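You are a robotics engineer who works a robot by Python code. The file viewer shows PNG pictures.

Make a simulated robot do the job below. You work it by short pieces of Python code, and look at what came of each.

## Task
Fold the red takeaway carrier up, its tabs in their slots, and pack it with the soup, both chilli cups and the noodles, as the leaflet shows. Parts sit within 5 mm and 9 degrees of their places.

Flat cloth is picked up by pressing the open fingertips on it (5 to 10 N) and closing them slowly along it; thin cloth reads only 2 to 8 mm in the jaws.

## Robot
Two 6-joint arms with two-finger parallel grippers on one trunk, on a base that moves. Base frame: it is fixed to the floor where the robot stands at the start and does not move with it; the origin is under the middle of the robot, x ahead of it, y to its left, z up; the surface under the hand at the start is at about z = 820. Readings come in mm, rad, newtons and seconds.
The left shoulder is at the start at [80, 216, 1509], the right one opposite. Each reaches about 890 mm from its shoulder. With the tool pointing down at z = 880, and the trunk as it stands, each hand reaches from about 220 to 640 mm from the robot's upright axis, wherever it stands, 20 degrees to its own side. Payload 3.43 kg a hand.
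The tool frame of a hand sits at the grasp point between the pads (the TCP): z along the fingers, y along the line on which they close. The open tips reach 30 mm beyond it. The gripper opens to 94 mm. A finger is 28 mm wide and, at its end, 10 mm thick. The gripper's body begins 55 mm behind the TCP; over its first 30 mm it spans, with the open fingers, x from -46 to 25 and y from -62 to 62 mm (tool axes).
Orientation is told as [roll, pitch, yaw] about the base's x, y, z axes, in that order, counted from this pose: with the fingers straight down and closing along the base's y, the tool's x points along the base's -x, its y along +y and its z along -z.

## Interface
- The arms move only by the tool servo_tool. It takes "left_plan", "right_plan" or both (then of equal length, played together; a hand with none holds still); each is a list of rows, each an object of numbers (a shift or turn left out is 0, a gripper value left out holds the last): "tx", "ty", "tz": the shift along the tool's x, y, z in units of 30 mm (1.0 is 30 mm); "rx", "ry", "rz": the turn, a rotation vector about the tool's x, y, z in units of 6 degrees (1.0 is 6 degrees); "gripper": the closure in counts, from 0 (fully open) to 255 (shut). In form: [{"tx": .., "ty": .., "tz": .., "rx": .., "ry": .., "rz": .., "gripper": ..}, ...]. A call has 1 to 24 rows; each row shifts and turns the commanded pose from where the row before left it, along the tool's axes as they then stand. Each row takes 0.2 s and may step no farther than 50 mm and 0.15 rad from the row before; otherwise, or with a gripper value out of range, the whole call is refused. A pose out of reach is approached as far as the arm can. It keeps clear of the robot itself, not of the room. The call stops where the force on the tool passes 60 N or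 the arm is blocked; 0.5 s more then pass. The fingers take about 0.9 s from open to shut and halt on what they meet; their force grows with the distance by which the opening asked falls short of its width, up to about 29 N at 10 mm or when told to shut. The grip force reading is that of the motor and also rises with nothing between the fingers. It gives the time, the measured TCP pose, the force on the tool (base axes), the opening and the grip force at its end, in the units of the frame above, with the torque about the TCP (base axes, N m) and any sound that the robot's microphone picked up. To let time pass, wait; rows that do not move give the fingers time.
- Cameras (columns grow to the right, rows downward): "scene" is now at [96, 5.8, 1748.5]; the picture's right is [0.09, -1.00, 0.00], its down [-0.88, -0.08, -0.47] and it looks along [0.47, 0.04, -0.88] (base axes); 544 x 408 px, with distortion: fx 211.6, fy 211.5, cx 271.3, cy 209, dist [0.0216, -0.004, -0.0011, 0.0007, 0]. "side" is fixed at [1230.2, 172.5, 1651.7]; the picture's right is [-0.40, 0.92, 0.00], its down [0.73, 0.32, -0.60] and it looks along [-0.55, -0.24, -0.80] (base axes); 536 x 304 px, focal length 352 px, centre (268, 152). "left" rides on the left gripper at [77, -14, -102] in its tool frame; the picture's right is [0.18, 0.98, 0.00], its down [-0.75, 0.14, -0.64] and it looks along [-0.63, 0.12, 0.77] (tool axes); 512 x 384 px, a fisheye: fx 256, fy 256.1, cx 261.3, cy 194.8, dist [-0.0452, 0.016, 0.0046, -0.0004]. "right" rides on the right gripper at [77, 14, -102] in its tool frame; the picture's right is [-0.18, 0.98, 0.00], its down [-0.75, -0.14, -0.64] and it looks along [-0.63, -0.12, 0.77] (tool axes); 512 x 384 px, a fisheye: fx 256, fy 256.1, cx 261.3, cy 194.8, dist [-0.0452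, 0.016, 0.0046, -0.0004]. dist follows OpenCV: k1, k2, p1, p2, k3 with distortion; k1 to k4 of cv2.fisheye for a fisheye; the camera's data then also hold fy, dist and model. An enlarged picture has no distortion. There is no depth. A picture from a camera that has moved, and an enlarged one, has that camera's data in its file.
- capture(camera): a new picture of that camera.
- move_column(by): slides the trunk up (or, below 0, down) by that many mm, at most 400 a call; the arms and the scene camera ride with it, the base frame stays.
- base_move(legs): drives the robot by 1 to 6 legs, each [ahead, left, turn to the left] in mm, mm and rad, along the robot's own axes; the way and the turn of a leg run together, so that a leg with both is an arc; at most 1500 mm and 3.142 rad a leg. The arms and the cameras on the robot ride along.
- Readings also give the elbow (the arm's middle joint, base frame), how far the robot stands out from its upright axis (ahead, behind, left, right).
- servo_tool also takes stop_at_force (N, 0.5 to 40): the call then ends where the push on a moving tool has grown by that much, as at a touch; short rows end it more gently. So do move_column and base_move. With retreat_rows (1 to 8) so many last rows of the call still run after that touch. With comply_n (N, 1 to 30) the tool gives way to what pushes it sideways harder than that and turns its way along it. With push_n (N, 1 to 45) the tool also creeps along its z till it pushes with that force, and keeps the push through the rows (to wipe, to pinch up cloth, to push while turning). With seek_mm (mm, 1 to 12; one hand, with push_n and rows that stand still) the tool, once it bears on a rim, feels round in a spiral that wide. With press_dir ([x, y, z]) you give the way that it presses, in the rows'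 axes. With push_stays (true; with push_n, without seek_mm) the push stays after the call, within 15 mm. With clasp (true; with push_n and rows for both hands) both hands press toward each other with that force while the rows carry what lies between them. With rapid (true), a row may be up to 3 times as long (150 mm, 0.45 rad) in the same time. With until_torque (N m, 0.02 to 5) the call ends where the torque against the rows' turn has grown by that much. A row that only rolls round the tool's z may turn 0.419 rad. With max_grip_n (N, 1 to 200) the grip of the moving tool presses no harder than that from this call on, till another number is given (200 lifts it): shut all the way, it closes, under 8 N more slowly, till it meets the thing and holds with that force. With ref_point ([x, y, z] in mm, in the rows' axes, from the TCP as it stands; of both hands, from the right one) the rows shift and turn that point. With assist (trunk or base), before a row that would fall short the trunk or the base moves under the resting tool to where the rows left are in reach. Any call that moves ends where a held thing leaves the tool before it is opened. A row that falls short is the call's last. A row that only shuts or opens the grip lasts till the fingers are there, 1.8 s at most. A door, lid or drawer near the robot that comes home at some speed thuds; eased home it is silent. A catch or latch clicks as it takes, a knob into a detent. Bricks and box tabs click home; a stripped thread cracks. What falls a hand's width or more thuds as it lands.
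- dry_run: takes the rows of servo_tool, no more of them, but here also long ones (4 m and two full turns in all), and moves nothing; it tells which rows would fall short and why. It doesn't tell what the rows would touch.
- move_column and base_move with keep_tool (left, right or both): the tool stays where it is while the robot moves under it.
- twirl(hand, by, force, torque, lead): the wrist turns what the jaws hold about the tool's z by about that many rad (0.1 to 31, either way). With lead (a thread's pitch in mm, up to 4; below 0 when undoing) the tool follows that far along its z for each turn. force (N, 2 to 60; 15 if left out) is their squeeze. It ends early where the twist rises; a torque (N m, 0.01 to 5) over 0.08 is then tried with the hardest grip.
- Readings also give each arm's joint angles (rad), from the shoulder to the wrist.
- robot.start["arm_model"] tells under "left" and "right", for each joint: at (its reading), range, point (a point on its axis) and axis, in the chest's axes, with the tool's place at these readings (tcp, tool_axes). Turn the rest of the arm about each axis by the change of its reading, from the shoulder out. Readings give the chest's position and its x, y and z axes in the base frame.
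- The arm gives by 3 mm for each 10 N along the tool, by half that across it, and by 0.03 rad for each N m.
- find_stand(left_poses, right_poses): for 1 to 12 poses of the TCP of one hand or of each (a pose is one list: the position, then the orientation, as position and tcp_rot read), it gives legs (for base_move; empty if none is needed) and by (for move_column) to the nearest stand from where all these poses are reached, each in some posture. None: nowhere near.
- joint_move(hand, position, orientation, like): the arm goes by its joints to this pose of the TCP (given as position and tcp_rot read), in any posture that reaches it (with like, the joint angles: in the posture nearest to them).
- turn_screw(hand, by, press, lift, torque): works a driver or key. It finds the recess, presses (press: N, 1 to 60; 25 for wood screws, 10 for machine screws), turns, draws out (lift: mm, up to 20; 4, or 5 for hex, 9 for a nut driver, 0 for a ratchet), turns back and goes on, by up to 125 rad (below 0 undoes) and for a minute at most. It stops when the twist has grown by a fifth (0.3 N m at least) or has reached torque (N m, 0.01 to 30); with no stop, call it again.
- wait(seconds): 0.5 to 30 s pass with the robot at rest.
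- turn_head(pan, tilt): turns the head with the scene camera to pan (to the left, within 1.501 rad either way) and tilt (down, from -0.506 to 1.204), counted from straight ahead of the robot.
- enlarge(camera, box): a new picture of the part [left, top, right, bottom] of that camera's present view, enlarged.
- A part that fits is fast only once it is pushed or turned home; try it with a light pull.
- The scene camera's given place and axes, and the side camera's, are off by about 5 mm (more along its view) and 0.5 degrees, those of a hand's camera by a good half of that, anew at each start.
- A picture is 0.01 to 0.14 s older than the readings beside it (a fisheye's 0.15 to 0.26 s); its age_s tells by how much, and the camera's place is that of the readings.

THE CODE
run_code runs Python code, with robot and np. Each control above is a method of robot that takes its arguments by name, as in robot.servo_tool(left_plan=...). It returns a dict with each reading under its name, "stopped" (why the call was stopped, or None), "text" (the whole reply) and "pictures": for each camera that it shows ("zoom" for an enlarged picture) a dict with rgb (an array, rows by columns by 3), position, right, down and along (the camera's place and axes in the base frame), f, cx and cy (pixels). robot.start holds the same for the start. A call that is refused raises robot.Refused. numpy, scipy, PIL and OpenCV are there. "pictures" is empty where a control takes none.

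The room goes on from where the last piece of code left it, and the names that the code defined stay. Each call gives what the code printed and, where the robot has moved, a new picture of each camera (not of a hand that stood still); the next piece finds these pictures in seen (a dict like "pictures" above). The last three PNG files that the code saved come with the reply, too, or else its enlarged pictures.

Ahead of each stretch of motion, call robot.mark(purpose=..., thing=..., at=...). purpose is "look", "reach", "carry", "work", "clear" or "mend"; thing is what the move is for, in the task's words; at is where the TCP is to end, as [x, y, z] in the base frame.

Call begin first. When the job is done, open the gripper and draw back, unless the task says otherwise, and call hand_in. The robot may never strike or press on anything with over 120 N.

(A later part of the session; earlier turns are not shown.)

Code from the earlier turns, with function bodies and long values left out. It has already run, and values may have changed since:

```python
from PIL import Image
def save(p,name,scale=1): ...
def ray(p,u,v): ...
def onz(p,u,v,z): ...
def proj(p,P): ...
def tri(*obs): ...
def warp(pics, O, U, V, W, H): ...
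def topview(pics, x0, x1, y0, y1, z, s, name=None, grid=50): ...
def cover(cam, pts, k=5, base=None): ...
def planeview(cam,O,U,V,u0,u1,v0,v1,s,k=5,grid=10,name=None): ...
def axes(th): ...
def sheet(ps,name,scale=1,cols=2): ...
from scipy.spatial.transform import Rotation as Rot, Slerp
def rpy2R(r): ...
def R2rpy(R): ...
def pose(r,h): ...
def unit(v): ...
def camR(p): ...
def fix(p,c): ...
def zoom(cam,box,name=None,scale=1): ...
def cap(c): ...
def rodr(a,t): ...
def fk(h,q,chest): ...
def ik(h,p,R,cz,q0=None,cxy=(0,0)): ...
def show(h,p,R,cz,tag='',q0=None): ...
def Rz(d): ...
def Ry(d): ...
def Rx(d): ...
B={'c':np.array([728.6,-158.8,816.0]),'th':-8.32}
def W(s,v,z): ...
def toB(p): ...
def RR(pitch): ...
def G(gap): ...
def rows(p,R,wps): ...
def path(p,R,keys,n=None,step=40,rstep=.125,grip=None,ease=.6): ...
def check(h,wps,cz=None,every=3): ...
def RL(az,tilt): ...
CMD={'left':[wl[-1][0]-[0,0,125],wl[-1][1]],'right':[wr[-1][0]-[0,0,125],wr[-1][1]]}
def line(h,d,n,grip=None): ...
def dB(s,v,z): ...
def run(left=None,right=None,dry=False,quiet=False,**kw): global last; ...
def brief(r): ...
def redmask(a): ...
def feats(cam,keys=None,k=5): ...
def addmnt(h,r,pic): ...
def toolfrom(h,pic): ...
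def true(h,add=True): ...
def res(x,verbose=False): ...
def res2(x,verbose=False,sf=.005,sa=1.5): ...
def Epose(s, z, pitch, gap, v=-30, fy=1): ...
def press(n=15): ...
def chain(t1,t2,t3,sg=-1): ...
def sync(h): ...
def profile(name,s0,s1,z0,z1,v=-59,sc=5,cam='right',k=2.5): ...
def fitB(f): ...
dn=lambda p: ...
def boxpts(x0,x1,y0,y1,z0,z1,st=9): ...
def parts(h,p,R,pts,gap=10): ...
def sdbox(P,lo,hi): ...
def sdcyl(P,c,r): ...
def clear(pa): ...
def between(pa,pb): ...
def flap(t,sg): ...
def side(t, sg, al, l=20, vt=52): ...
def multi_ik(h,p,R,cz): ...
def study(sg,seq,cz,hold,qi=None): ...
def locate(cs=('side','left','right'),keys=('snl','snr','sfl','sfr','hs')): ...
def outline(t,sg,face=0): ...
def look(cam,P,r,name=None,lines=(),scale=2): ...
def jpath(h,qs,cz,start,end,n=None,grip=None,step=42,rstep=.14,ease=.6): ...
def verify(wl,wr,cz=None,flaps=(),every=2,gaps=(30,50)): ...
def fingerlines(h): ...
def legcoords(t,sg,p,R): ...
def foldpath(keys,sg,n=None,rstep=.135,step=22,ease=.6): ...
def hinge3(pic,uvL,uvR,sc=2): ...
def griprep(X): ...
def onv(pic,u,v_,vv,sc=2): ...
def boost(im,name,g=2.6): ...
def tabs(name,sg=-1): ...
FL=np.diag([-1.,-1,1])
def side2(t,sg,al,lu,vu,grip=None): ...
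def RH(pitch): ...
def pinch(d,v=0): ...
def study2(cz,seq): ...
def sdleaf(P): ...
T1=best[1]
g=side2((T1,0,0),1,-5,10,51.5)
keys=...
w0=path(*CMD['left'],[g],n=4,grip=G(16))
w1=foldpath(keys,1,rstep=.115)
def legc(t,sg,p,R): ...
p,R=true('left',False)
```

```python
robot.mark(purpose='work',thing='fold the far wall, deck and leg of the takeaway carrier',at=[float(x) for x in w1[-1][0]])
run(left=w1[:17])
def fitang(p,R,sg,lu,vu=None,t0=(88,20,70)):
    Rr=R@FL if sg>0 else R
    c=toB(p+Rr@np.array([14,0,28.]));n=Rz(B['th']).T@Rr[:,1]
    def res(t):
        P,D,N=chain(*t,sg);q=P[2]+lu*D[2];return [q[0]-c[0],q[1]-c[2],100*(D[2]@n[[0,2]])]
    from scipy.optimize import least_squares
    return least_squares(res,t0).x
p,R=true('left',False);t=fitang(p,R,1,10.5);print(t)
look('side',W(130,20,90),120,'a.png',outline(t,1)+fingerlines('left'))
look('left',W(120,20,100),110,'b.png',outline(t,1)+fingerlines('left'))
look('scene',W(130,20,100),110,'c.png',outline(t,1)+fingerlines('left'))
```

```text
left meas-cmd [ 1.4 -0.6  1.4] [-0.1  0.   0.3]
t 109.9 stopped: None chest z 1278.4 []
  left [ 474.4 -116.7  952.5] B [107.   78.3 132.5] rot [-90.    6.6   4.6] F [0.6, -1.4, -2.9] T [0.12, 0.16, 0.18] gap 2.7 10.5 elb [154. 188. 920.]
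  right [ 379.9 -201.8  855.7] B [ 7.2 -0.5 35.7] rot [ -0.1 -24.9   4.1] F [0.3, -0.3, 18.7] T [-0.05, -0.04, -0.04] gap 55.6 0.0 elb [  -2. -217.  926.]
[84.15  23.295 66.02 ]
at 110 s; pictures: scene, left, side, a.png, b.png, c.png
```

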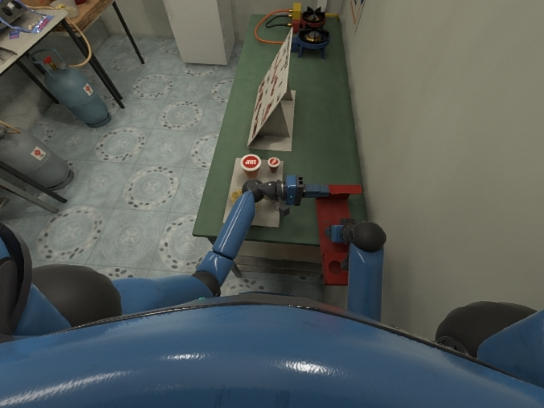

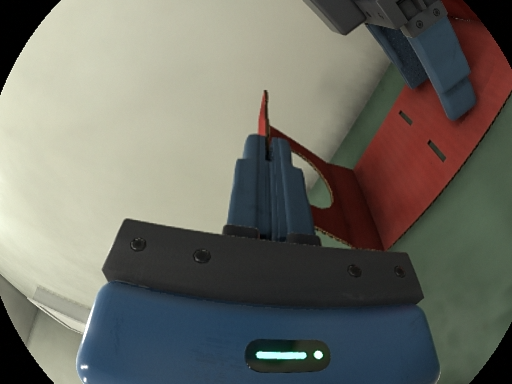

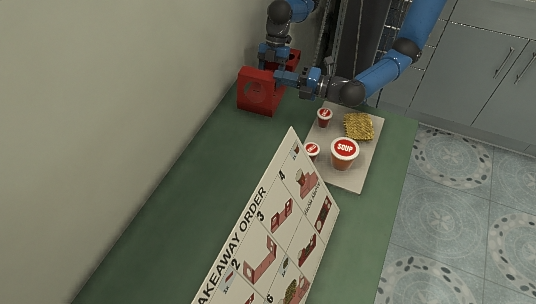

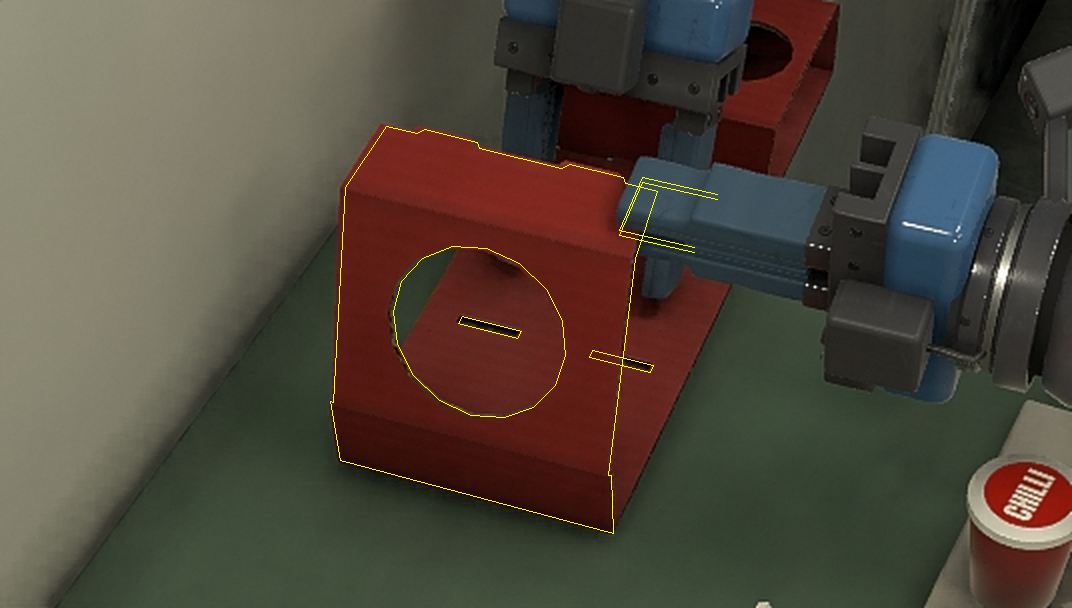

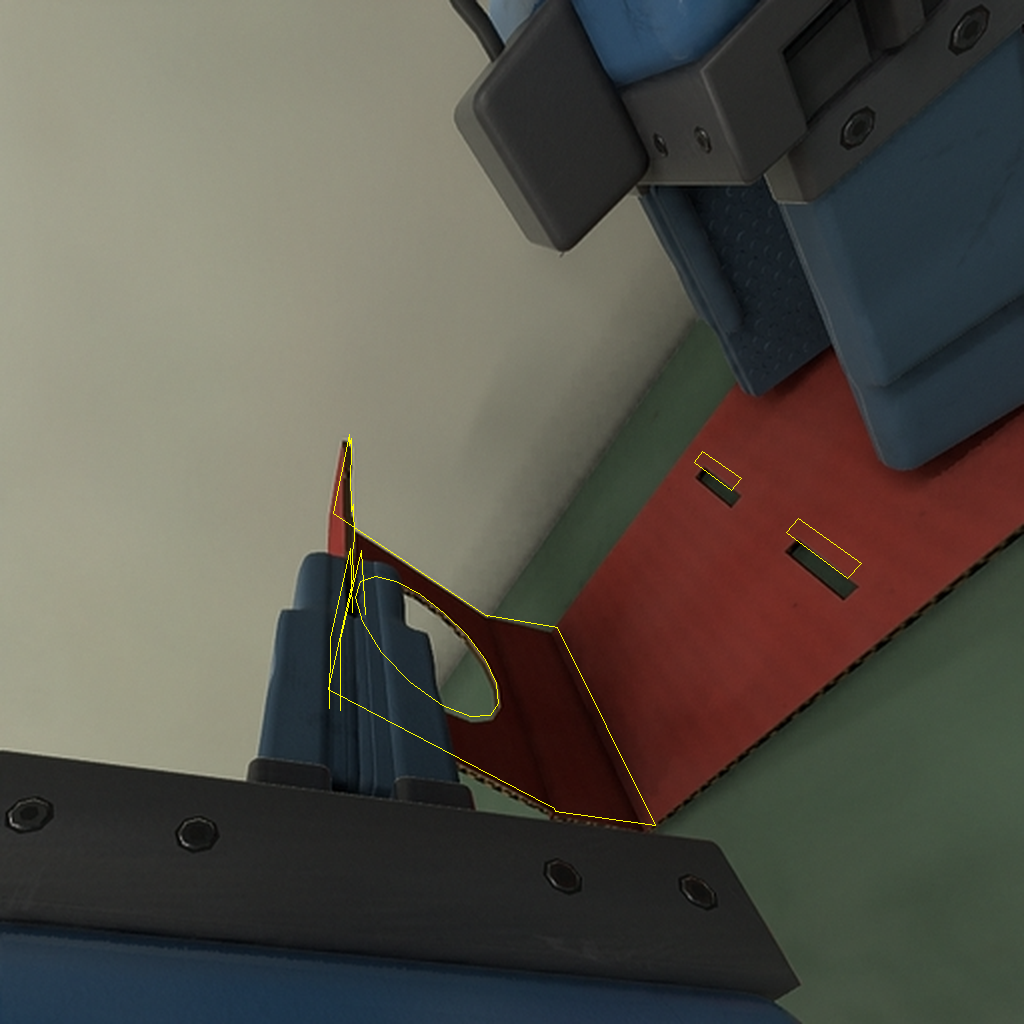

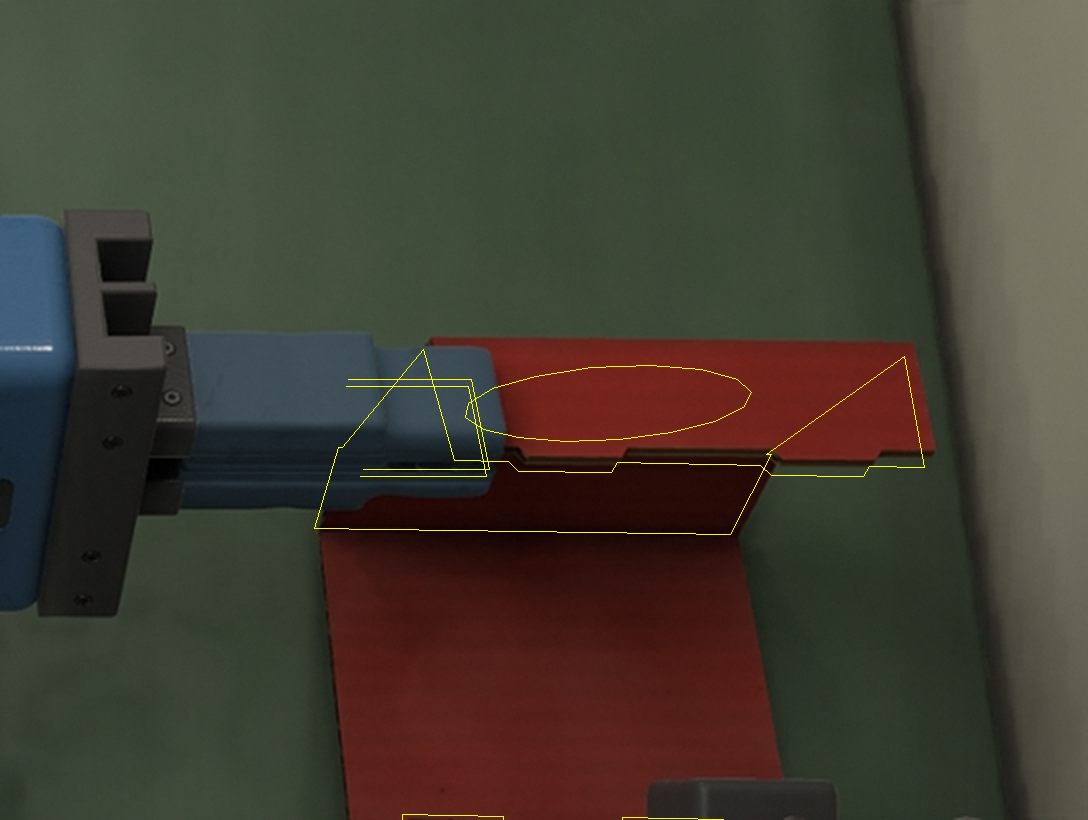

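```python
run(left=w1[17:])
p,R=true('left',False);t=fitang(p,R,1,14.2,t0=(90,83,93));print(t)
look('side',W(100,10,30),100,'a.png',outline(t,1)+fingerlines('left'))
look('left',W(80,30,25),70,'b.png',outline(t,1)+fingerlines('left'))
look('right',W(60,0,20),80,'c.png',outline(t,1)+fingerlines('left'))
```

```text
left meas-cmd [-0.4 -0.2  1.9] [ 0.  -0.1  0. ]
t 113.7 stopped: None chest z 1278.0 []
  left [ 429.9 -120.7  868.8] B [62.3 77.2 48.8] rot [ -5.4 -42.9 -82.6] F [-2.2, -2.0, 0.0] T [-0.05, 0.08, 0.03] gap 2.3 9.4 elb [163. 168. 927.]
  right [ 379.6 -201.9  856.2] B [ 6.8 -0.5 36.2] rot [  0.1 -24.8   4.4] F [-1.1, 2.0, 18.2] T [-0.01, -0.01, 0.07] gap 55.6 0.0 elb [  -2. -219.  924.]
[88.419 84.622 93.063]
at 114 s; pictures: scene, left, side, a.png, b.png, c.png
```

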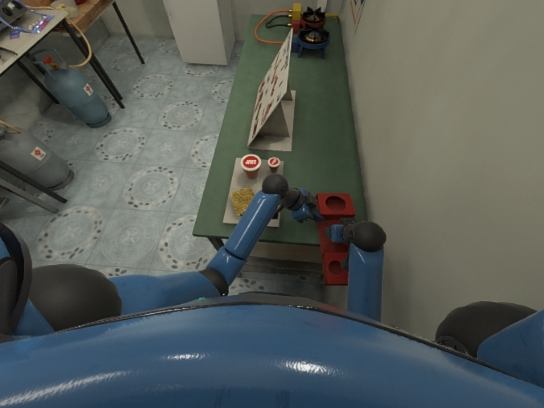

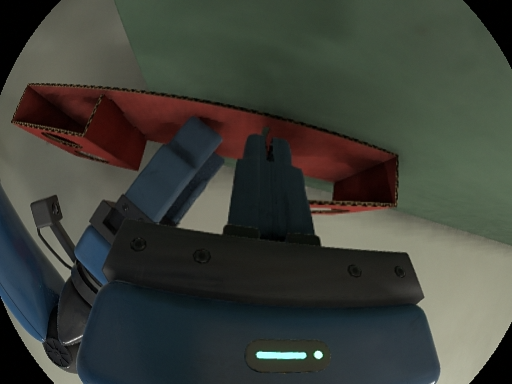

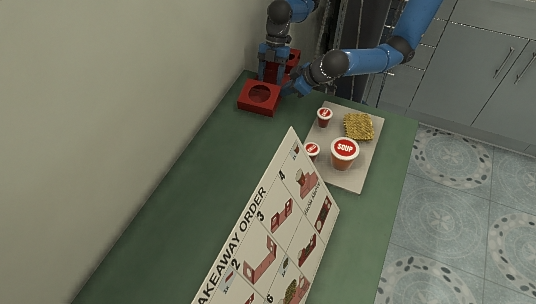

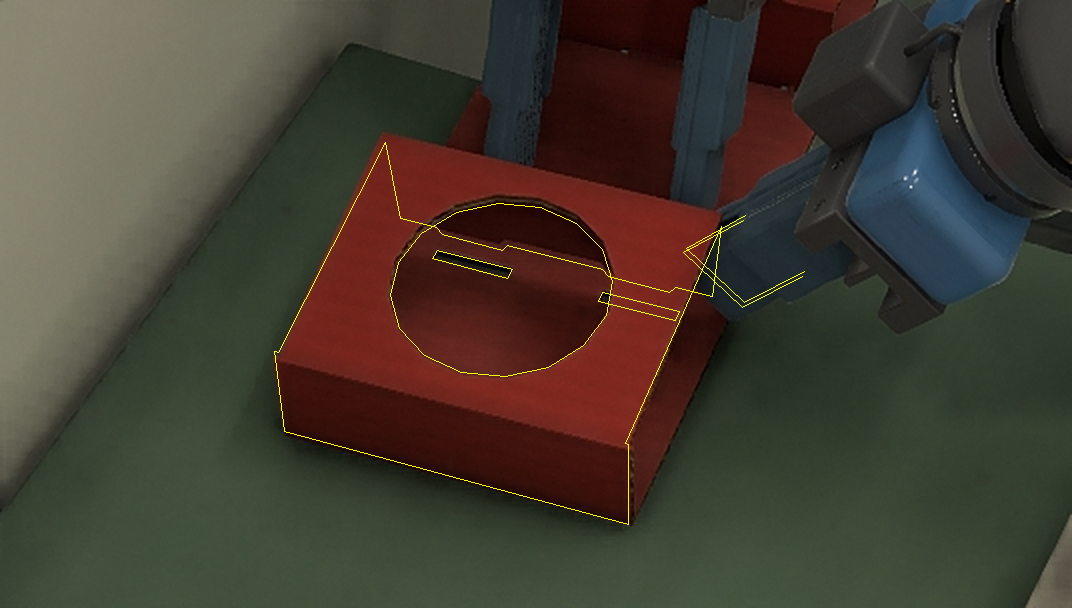

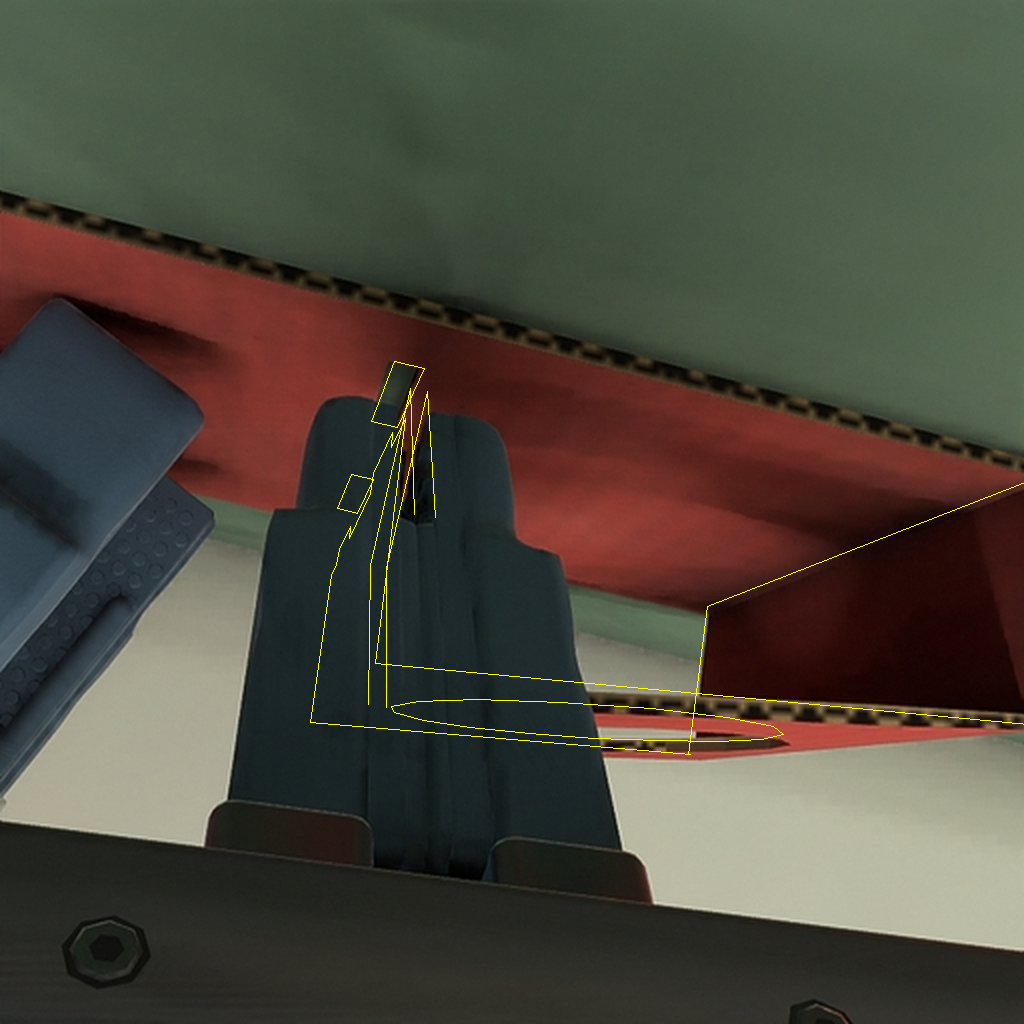

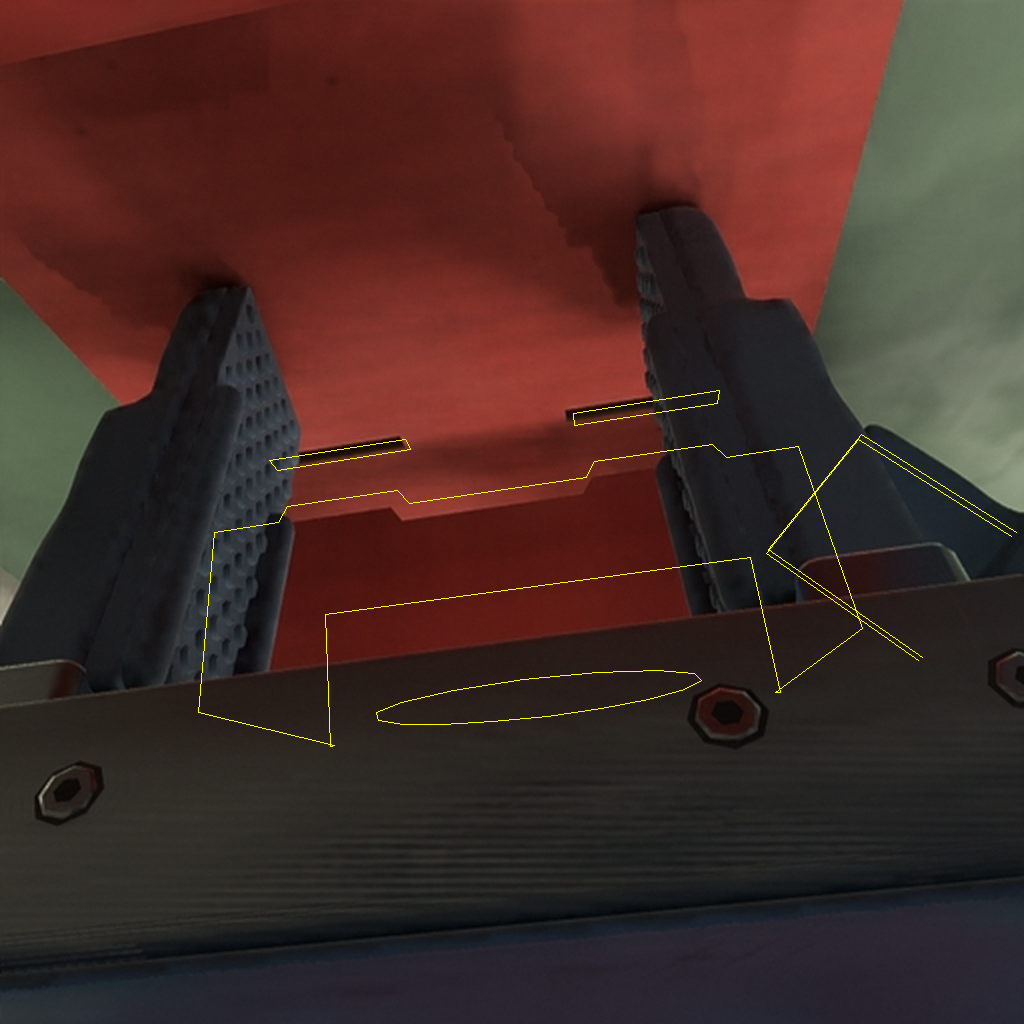

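```python
im=profile(None,40,170,-5,65,v=59.5,sc=8,cam='left',k=4);boost(im,'a.png',1.8)
im,_=planeview('right',W(60.4,0,0),dB(0,1,0),[0,0,1],-45,45,-5,35,11,k=6,grid=5);boost(im,'b.png',1.6)
p,R=true('left',False)
for n,c in(('upper',[-14,0,30]),('lower',[14,0,30])):print(n,toB(p+R@np.array(c,float)))
print('y axis',Rz(B['th']).T@R[:,1])
look('side',W(62,-5,10),50,'c.png')
```

```text
upper [62.957 46.495 34.504]
lower [61.657 66.947 15.423]
y axis [ 0.998  0.    -0.068]
at 114 s; pictures: a.png, b.png, c.png
```

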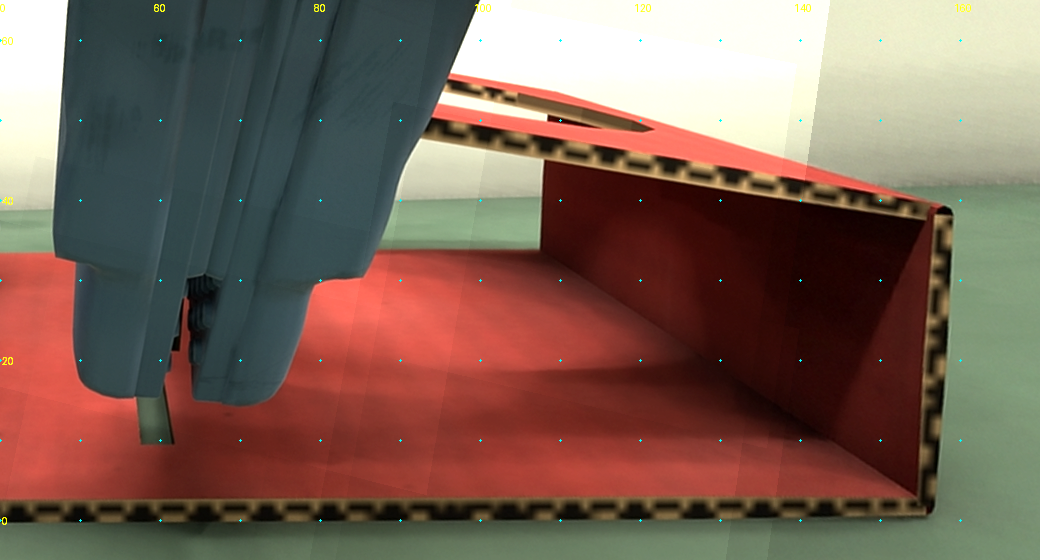

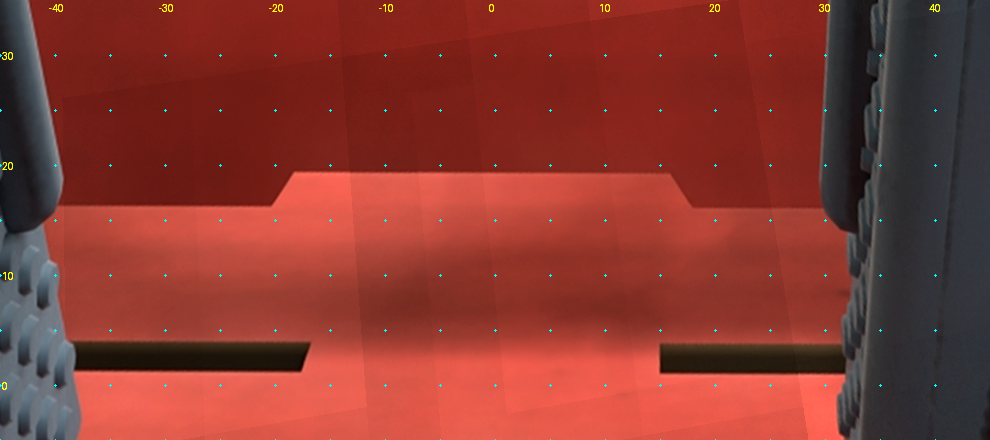

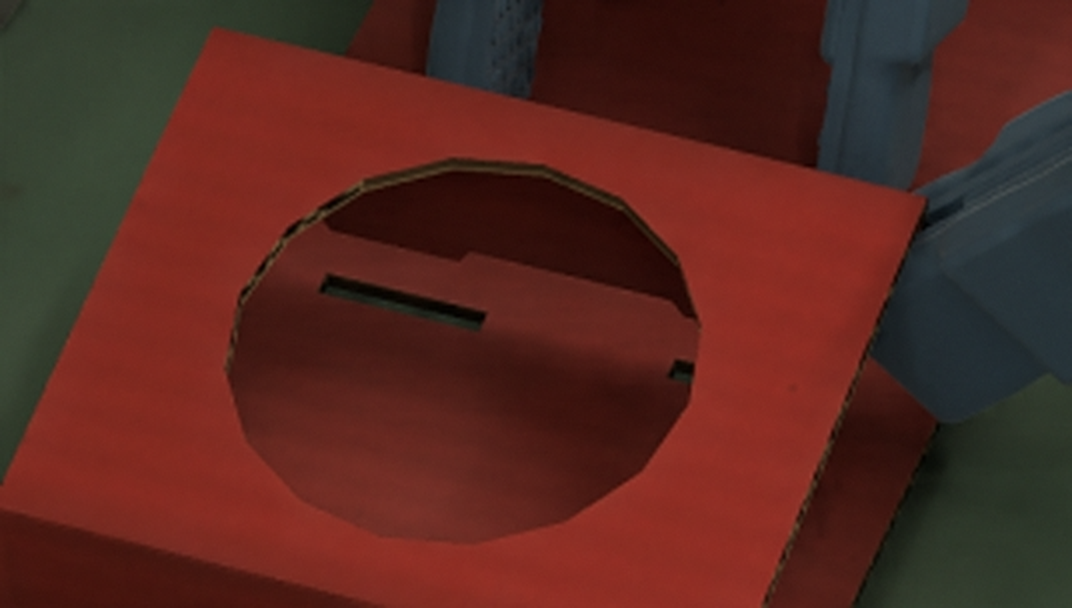

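```python
p,R=true('left',False)
piv=W(63.5,55,43);pt=R.T@(piv-p)
Rn=side2((90,90,90),1,57,0,0)[1]
pn=W(61.8,55,43-8.5)-Rn@pt
off=CMD['left'][0]-p;print('cmd-true',off)
for n,c in(('upper',[-14,0,30]),('lower',[14,0,30])):print(n,toB(pn+Rn@np.array(c,float)))
w=path(*CMD['left'],[(pn+off,Rn)],n=4)
verify(w+[(pn+off-[0,0,8],Rn,None)],None,every=1,gaps=(5,56))
run(left=w+[(pn+off-[0,0,8],Rn,None)],dry=True)
```

```text
cmd-true [-1.034  0.056  0.121]
upper [61.835 48.117 24.629]
lower [61.835 71.599  9.379]
0  l e0 [-0.52  0.17  1.81  0.61 -1.57 -0.83] [ 430. -121.  866.] (41, 'cam', 'tray') (26, 'fing', 'fing')
1  l e0 [-0.55  0.18  1.82  0.55 -1.6  -0.82] [ 429. -121.  865.] (44, 'cam', 'cN') (25, 'fing', 'fing')
2  l e0 [-0.57  0.19  1.82  0.49 -1.62 -0.81] [ 429. -121.  863.] (47, 'cam', 'cN') (24, 'fing', 'fing')
3  l e0 [-0.58  0.2   1.82  0.45 -1.64 -0.8 ] [ 428. -122.  862.] (49, 'cam', 'cN') (23, 'fing', 'fing')
4  l e0 [-0.58  0.19  1.8   0.45 -1.62 -0.81] [ 428. -122.  854.] (47, 'cam', 'cN') (20, 'fing', 'fing')
every row is in reach
at 114 s; pictures: scene, side
```

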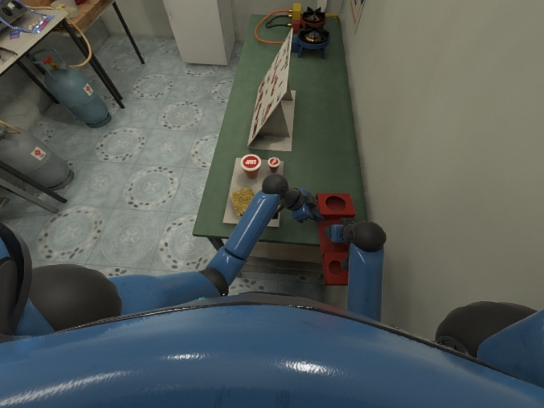

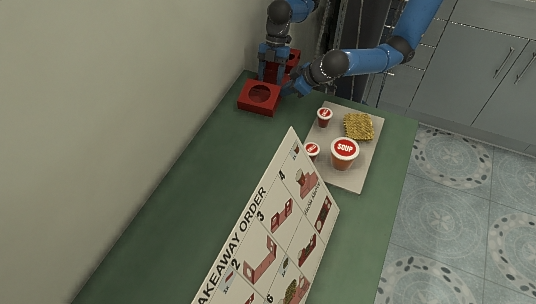

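```python
robot.mark(purpose='work',thing='far tabs of the takeaway carrier into their slots',at=[float(x) for x in pn-[0,0,8]])
run(left=w)
def farviews():
    im=profile(None,40,170,-5,65,v=59.5,sc=8,cam='left',k=4);boost(im,'a.png',1.8)
    im,_=planeview('right',W(60.4,0,0),dB(0,1,0),[0,0,1],-45,45,-5,25,11,k=6,grid=5);boost(im,'b.png',1.8)
    p,R=true('left',False)
    for n,c in(('upper',[-14,0,30]),('lower',[14,0,30])):print(n,toB(p+R@np.array(c,float)))
    print('y axis',Rz(B['th']).T@R[:,1],'cmd-true',CMD['left'][0]-p)
    boost(Image.fromarray(np.array(look('side',W(62,-5,10),45)['rgb']).astype(np.uint8)).resize((1072,608),Image.LANCZOS),'c.png',1.6)
farviews()
```

```text
left meas-cmd [ 0.4 -0.5  1.7] [-0.3 -0.2  0.4]
t 114.7 stopped: None chest z 1278.0 []
  left [ 428.8 -122.2  864. ] B [61.2 75.8 44. ] rot [  0.2 -33.3 -86. ] F [1.1, -3.6, 0.0] T [-0.2, 0.07, 0.02] gap 2.8 10.4 elb [170. 157. 931.]
  right [ 379.6 -201.9  856.2] B [ 6.8 -0.5 36.2] rot [  0.1 -24.8   4.3] F [-1.2, 1.2, 18.2] T [-0.01, 0.02, 0.08] gap 55.6 0.0 elb [  -2. -219.  924.]
upper [62.065 48.296 26.329]
lower [61.965 71.703 10.963]
y axis [1.    0.008 0.005] cmd-true [-0.949 -0.204 -1.438]
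at 115 s; pictures: scene, left, side, a.png, b.png, c.png
```

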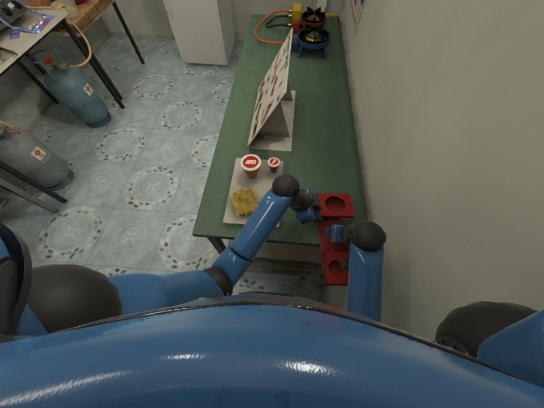

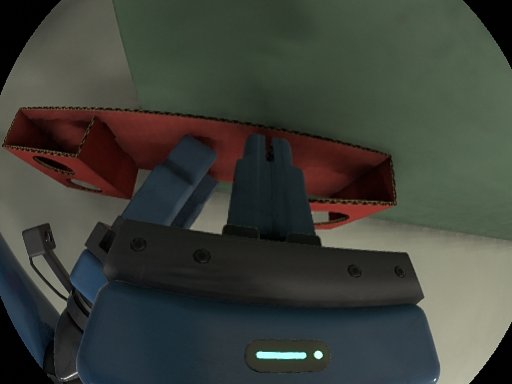

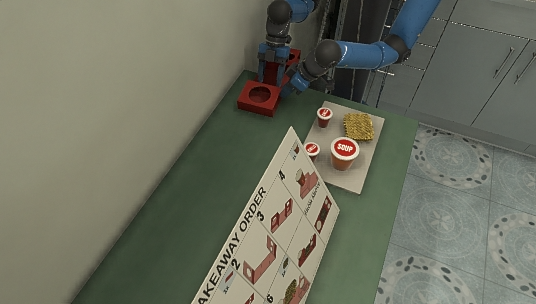

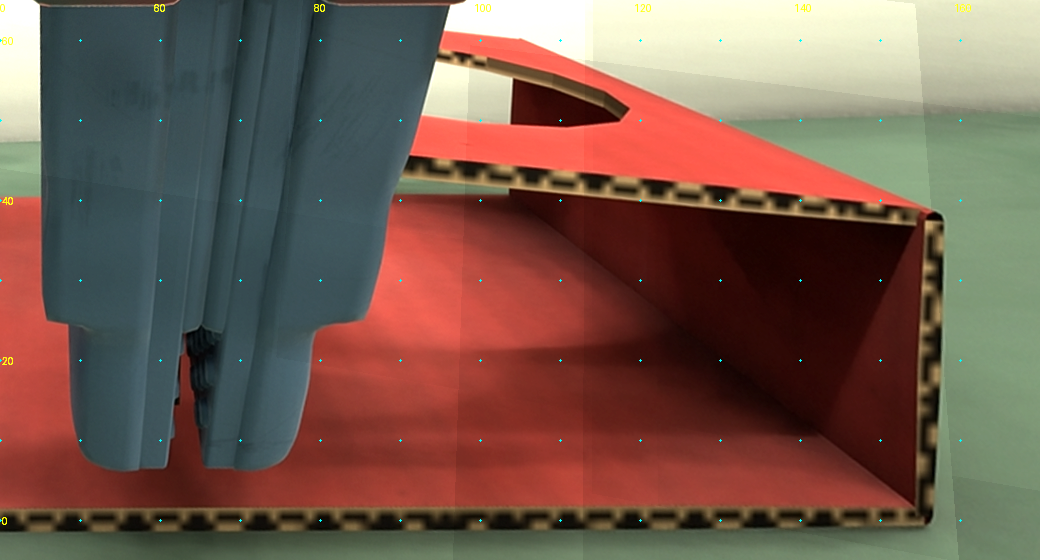

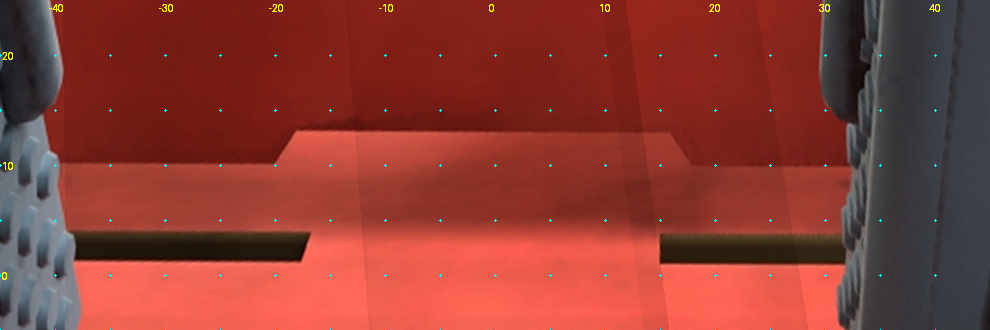

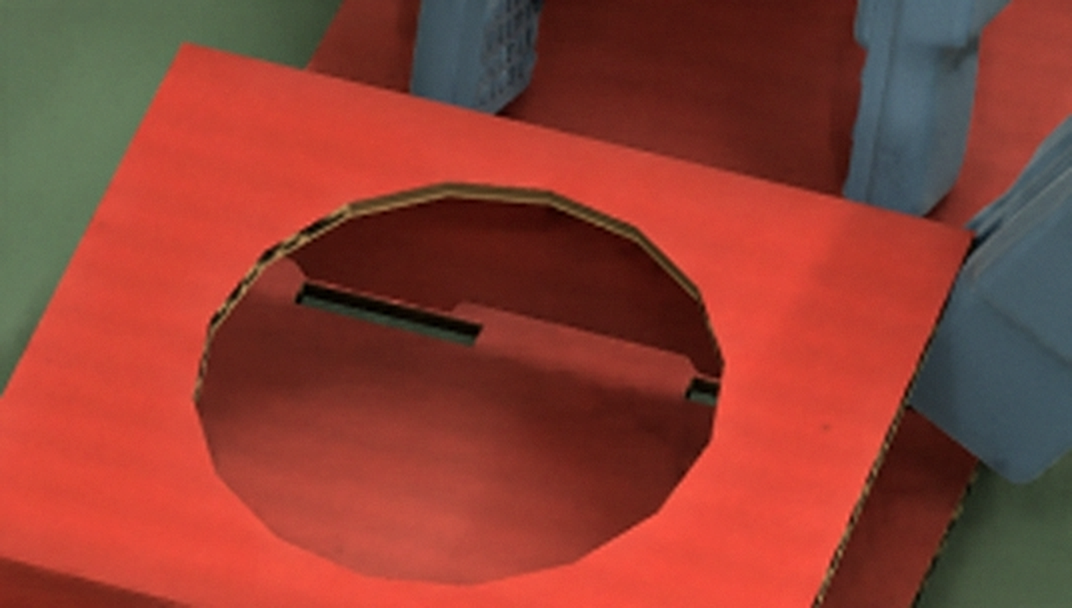

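```python
ims=[]
for cam in('side','right'):
    im,raw=planeview(cam,W(0,0,2.7),dB(0,1,0),dB(1,0,0),-48,28,48,85,14,k=6,grid=5);ims.append(np.array(im));print(cam,toB(cap(cam)['position']))
    col=raw[:,int((48-32)*14):int((48-24)*14)].astype(float).mean(1)
    d=np.abs(np.diff(col,axis=0)).sum(1)
    from scipy.signal import find_peaks
    pk,_=find_peaks(d,height=1.5,distance=5);print([(round(85-(i+.5)/14,2),round(d[i],1)) for i in pk])
boost(Image.fromarray(np.vstack(ims)),'a.png',2.2)
im=profile(None,50,75,0,30,v=59.5,sc=28,cam='left',k=6);boost(im,'b.png',2.5)
```

```text
side [882.224 312.684 835.45 ]
[(np.float64(63.32), np.float64(1.6)), (np.float64(61.46), np.float64(4.4)), (np.float64(58.96), np.float64(6.3)), (np.float64(57.54), np.float64(3.1))]
right [-105.213   12.452   96.414]
[(np.float64(74.75), np.float64(12.9)), (np.float64(74.04), np.float64(1.6)), (np.float64(62.75), np.float64(11.6)), (np.float64(61.75), np.float64(2.6)), (np.float64(60.89), np.float64(2.0)), (np.float64(58.46), np.float64(3.5)), (np.float64(57.96), np.float64(33.4)), (np.float64(57.46), np.float64(3.5))]
at 115 s; pictures: a.png, b.png
```

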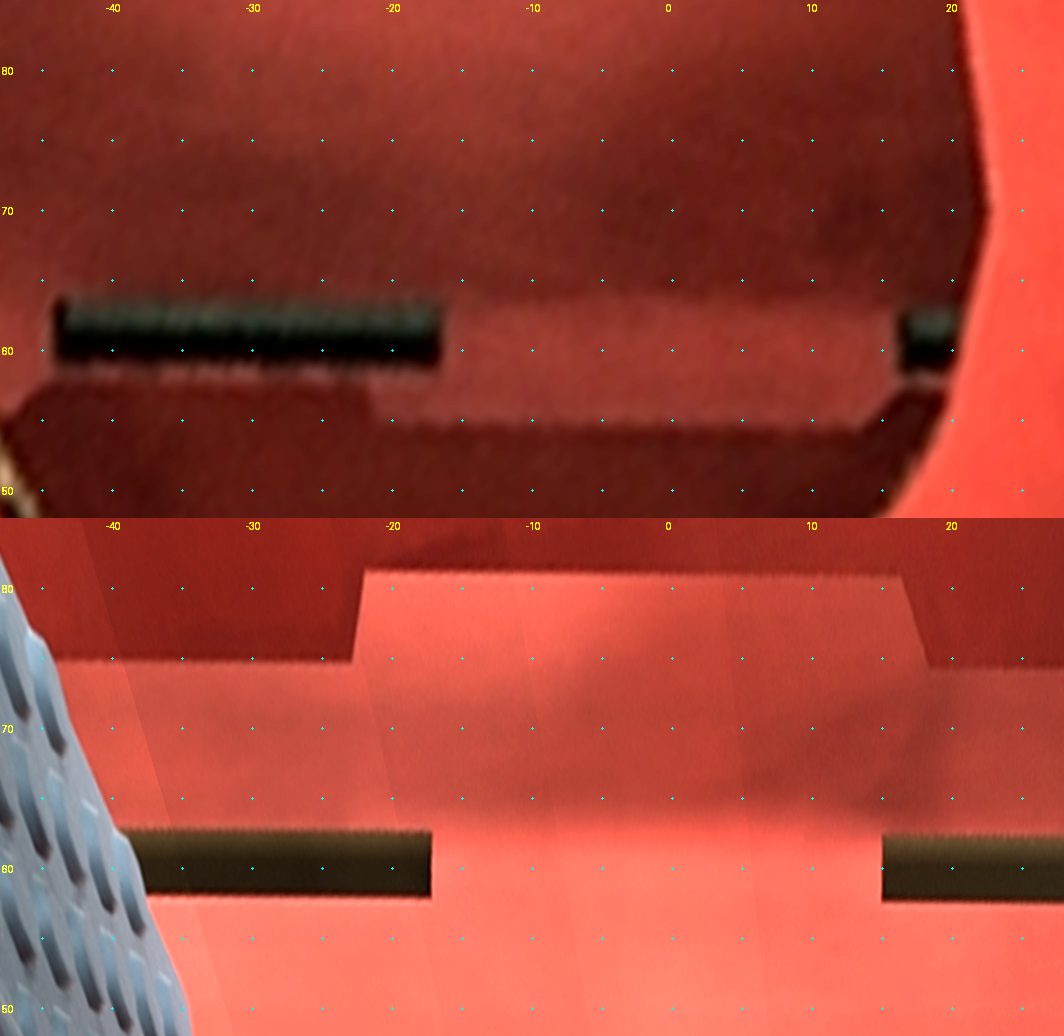

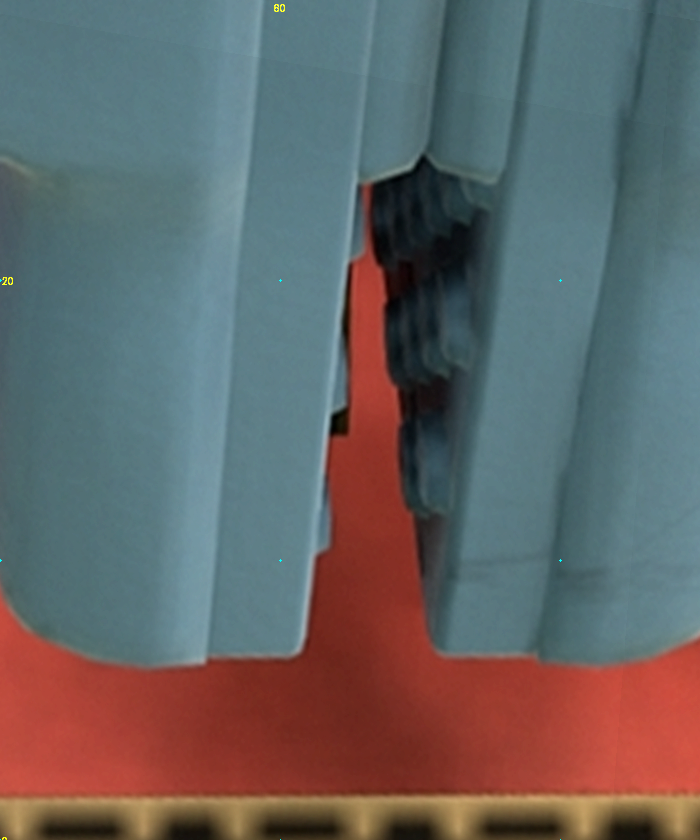

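```python
run(left=line('left',dB(-2.2,-.8,-5.2),2),max_grip_n=18)
def tabview():
    ims=[]
    for cam in('side','right'):
        im,raw=planeview(cam,W(0,0,2.7),dB(0,1,0),dB(1,0,0),-48,28,48,78,14,k=6,grid=5);ims.append(np.array(im))
        for nm,a,b in(('tab',-32,-24),('mid',-5,5)):
            col=raw[:,int((48+a)*14):int((48+b)*14)].astype(float).mean(1)
            d=np.abs(np.diff(col,axis=0)).sum(1)
            pk,_=find_peaks(d,height=1.5,distance=8);print(cam,nm,[(float(round(78-(i+.5)/14,2)),float(round(d[i],1))) for i in pk])
    boost(Image.fromarray(np.vstack(ims)),'b.png',2.2)
    im=profile(None,40,170,-5,65,v=59.5,sc=8,cam='left',k=4);boost(im,'a.png',1.8)
    p,R=true('left',False)
    for n,c in(('upper',[-14,0,30]),('lower',[14,0,30])):print(n,toB(p+R@np.array(c,float)))
    print('y axis',Rz(B['th']).T@R[:,1],'cmd-true',CMD['left'][0]-p)
tabview()
```

```text
left meas-cmd [0.3 0.2 2. ] [-0.2  0.   0.2]
t 115.6 stopped: None chest z 1278.0 []
  left [ 426.6 -122.4  859.1] B [58.9 75.7 39.1] rot [ -0.1 -33.2 -86. ] F [2.6, -3.1, 0.1] T [0.06, 0.08, 0.09] gap 1.9 16.2 elb [166. 158. 932.]
  right [ 379.6 -201.9  856.2] B [ 6.8 -0.5 36.2] rot [  0.1 -24.8   4.3] F [-0.3, 1.7, 18.9] T [-0.04, 0.03, 0.15] gap 55.6 0.0 elb [  -2. -219.  924.]
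side tab [(61.68, 1.5)]
side mid []
right tab [(60.75, 9.2), (58.11, 27.4), (57.54, 2.8)]
right mid [(66.11, 3.8), (60.32, 4.6)]
upper [61.217 48.004 19.323]
lower [61.135 71.433  3.992]
y axis [ 1.     0.003 -0.001] cmd-true [-2.494 -0.789  0.325]
at 116 s; pictures: scene, left, side, b.png, a.png
```

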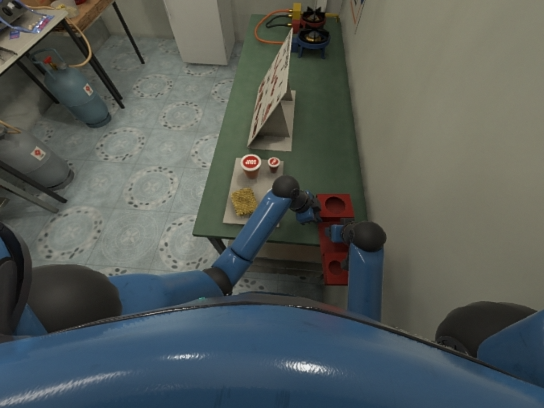

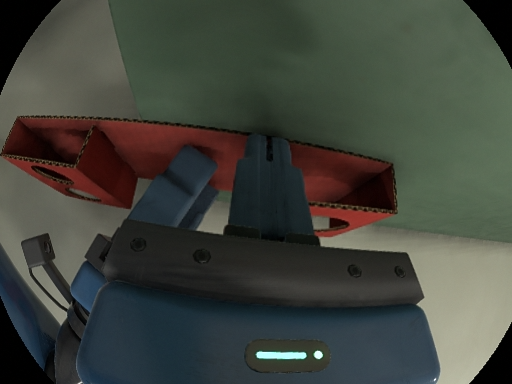

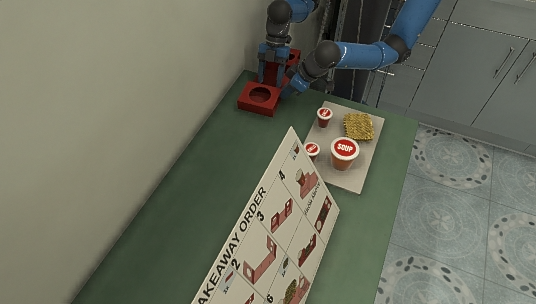

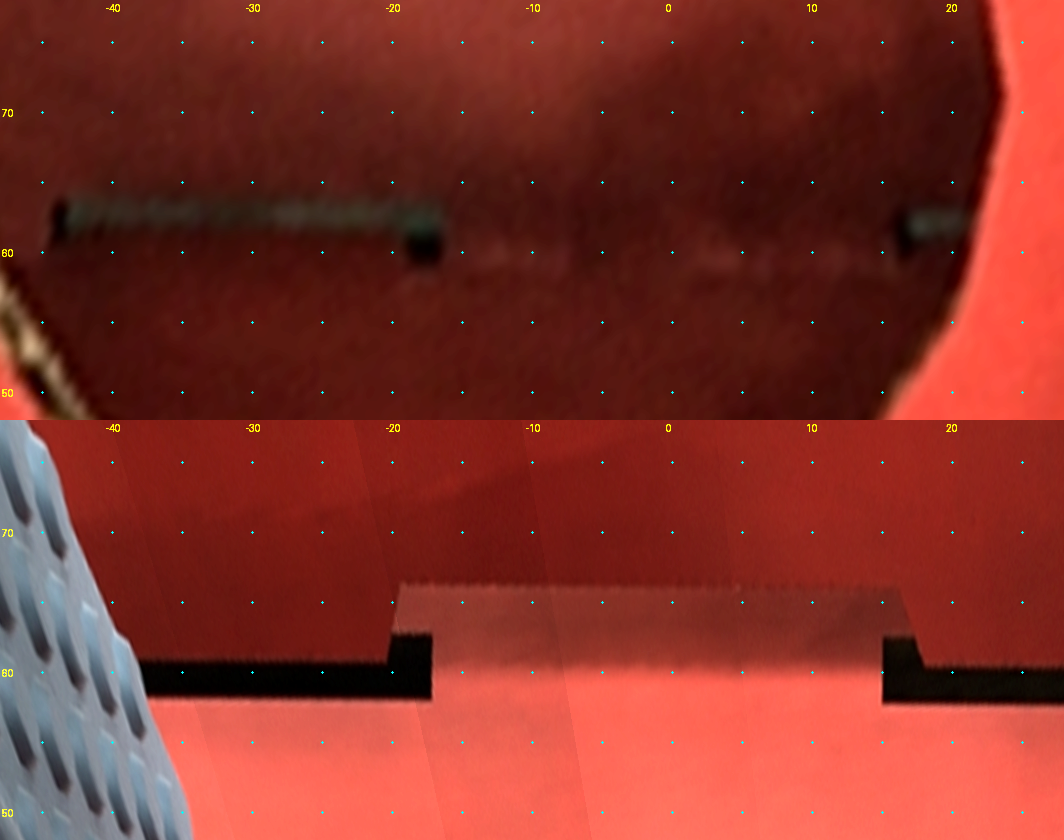

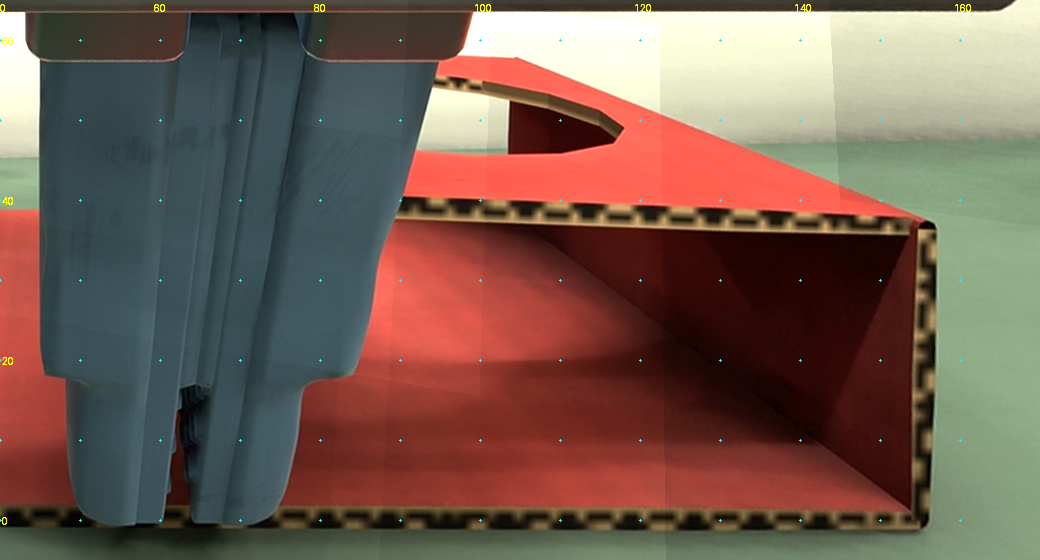

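```python
R=CMD['left'][1]
run(left=line('left',[0,0,0],4),push_n=9,press_dir=[float(x) for x in R.T@np.array([0,0,-1.])],max_grip_n=20)
tabview()
```

```text
left meas-cmd [ 0.1 -0.6 -2.3] [-0.3 -0.3  0.3]
t 116.7 stopped: None chest z 1278.0 ['heard: click, click']
  left [ 426.4 -123.2  854.8] B [58.7 74.9 34.8] rot [  0.3 -33.3 -86.1] F [2.3, -1.4, 3.4] T [0.01, -0.13, 0.08] gap 1.9 16.6 elb [166. 156. 927.]
  right [ 379.5 -201.9  856.2] B [ 6.7 -0.5 36.2] rot [  0.1 -24.8   4.3] F [-1.0, 2.0, 17.2] T [-0.06, 0.03, 0.14] gap 55.6 0.0 elb [  -2. -219.  924.]
side tab [(63.61, 1.6)]
side mid []
right tab [(58.61, 2.4), (57.96, 23.3), (57.39, 2.5)]
right mid [(60.61, 8.2), (59.32, 13.9)]
upper [60.349 47.617 17.888]
lower [60.389 71.038  2.545]
y axis [1.    0.002 0.005] cmd-true [-1.588 -0.351 -0.511]
at 117 s; pictures: scene, left, side, b.png, a.png
```

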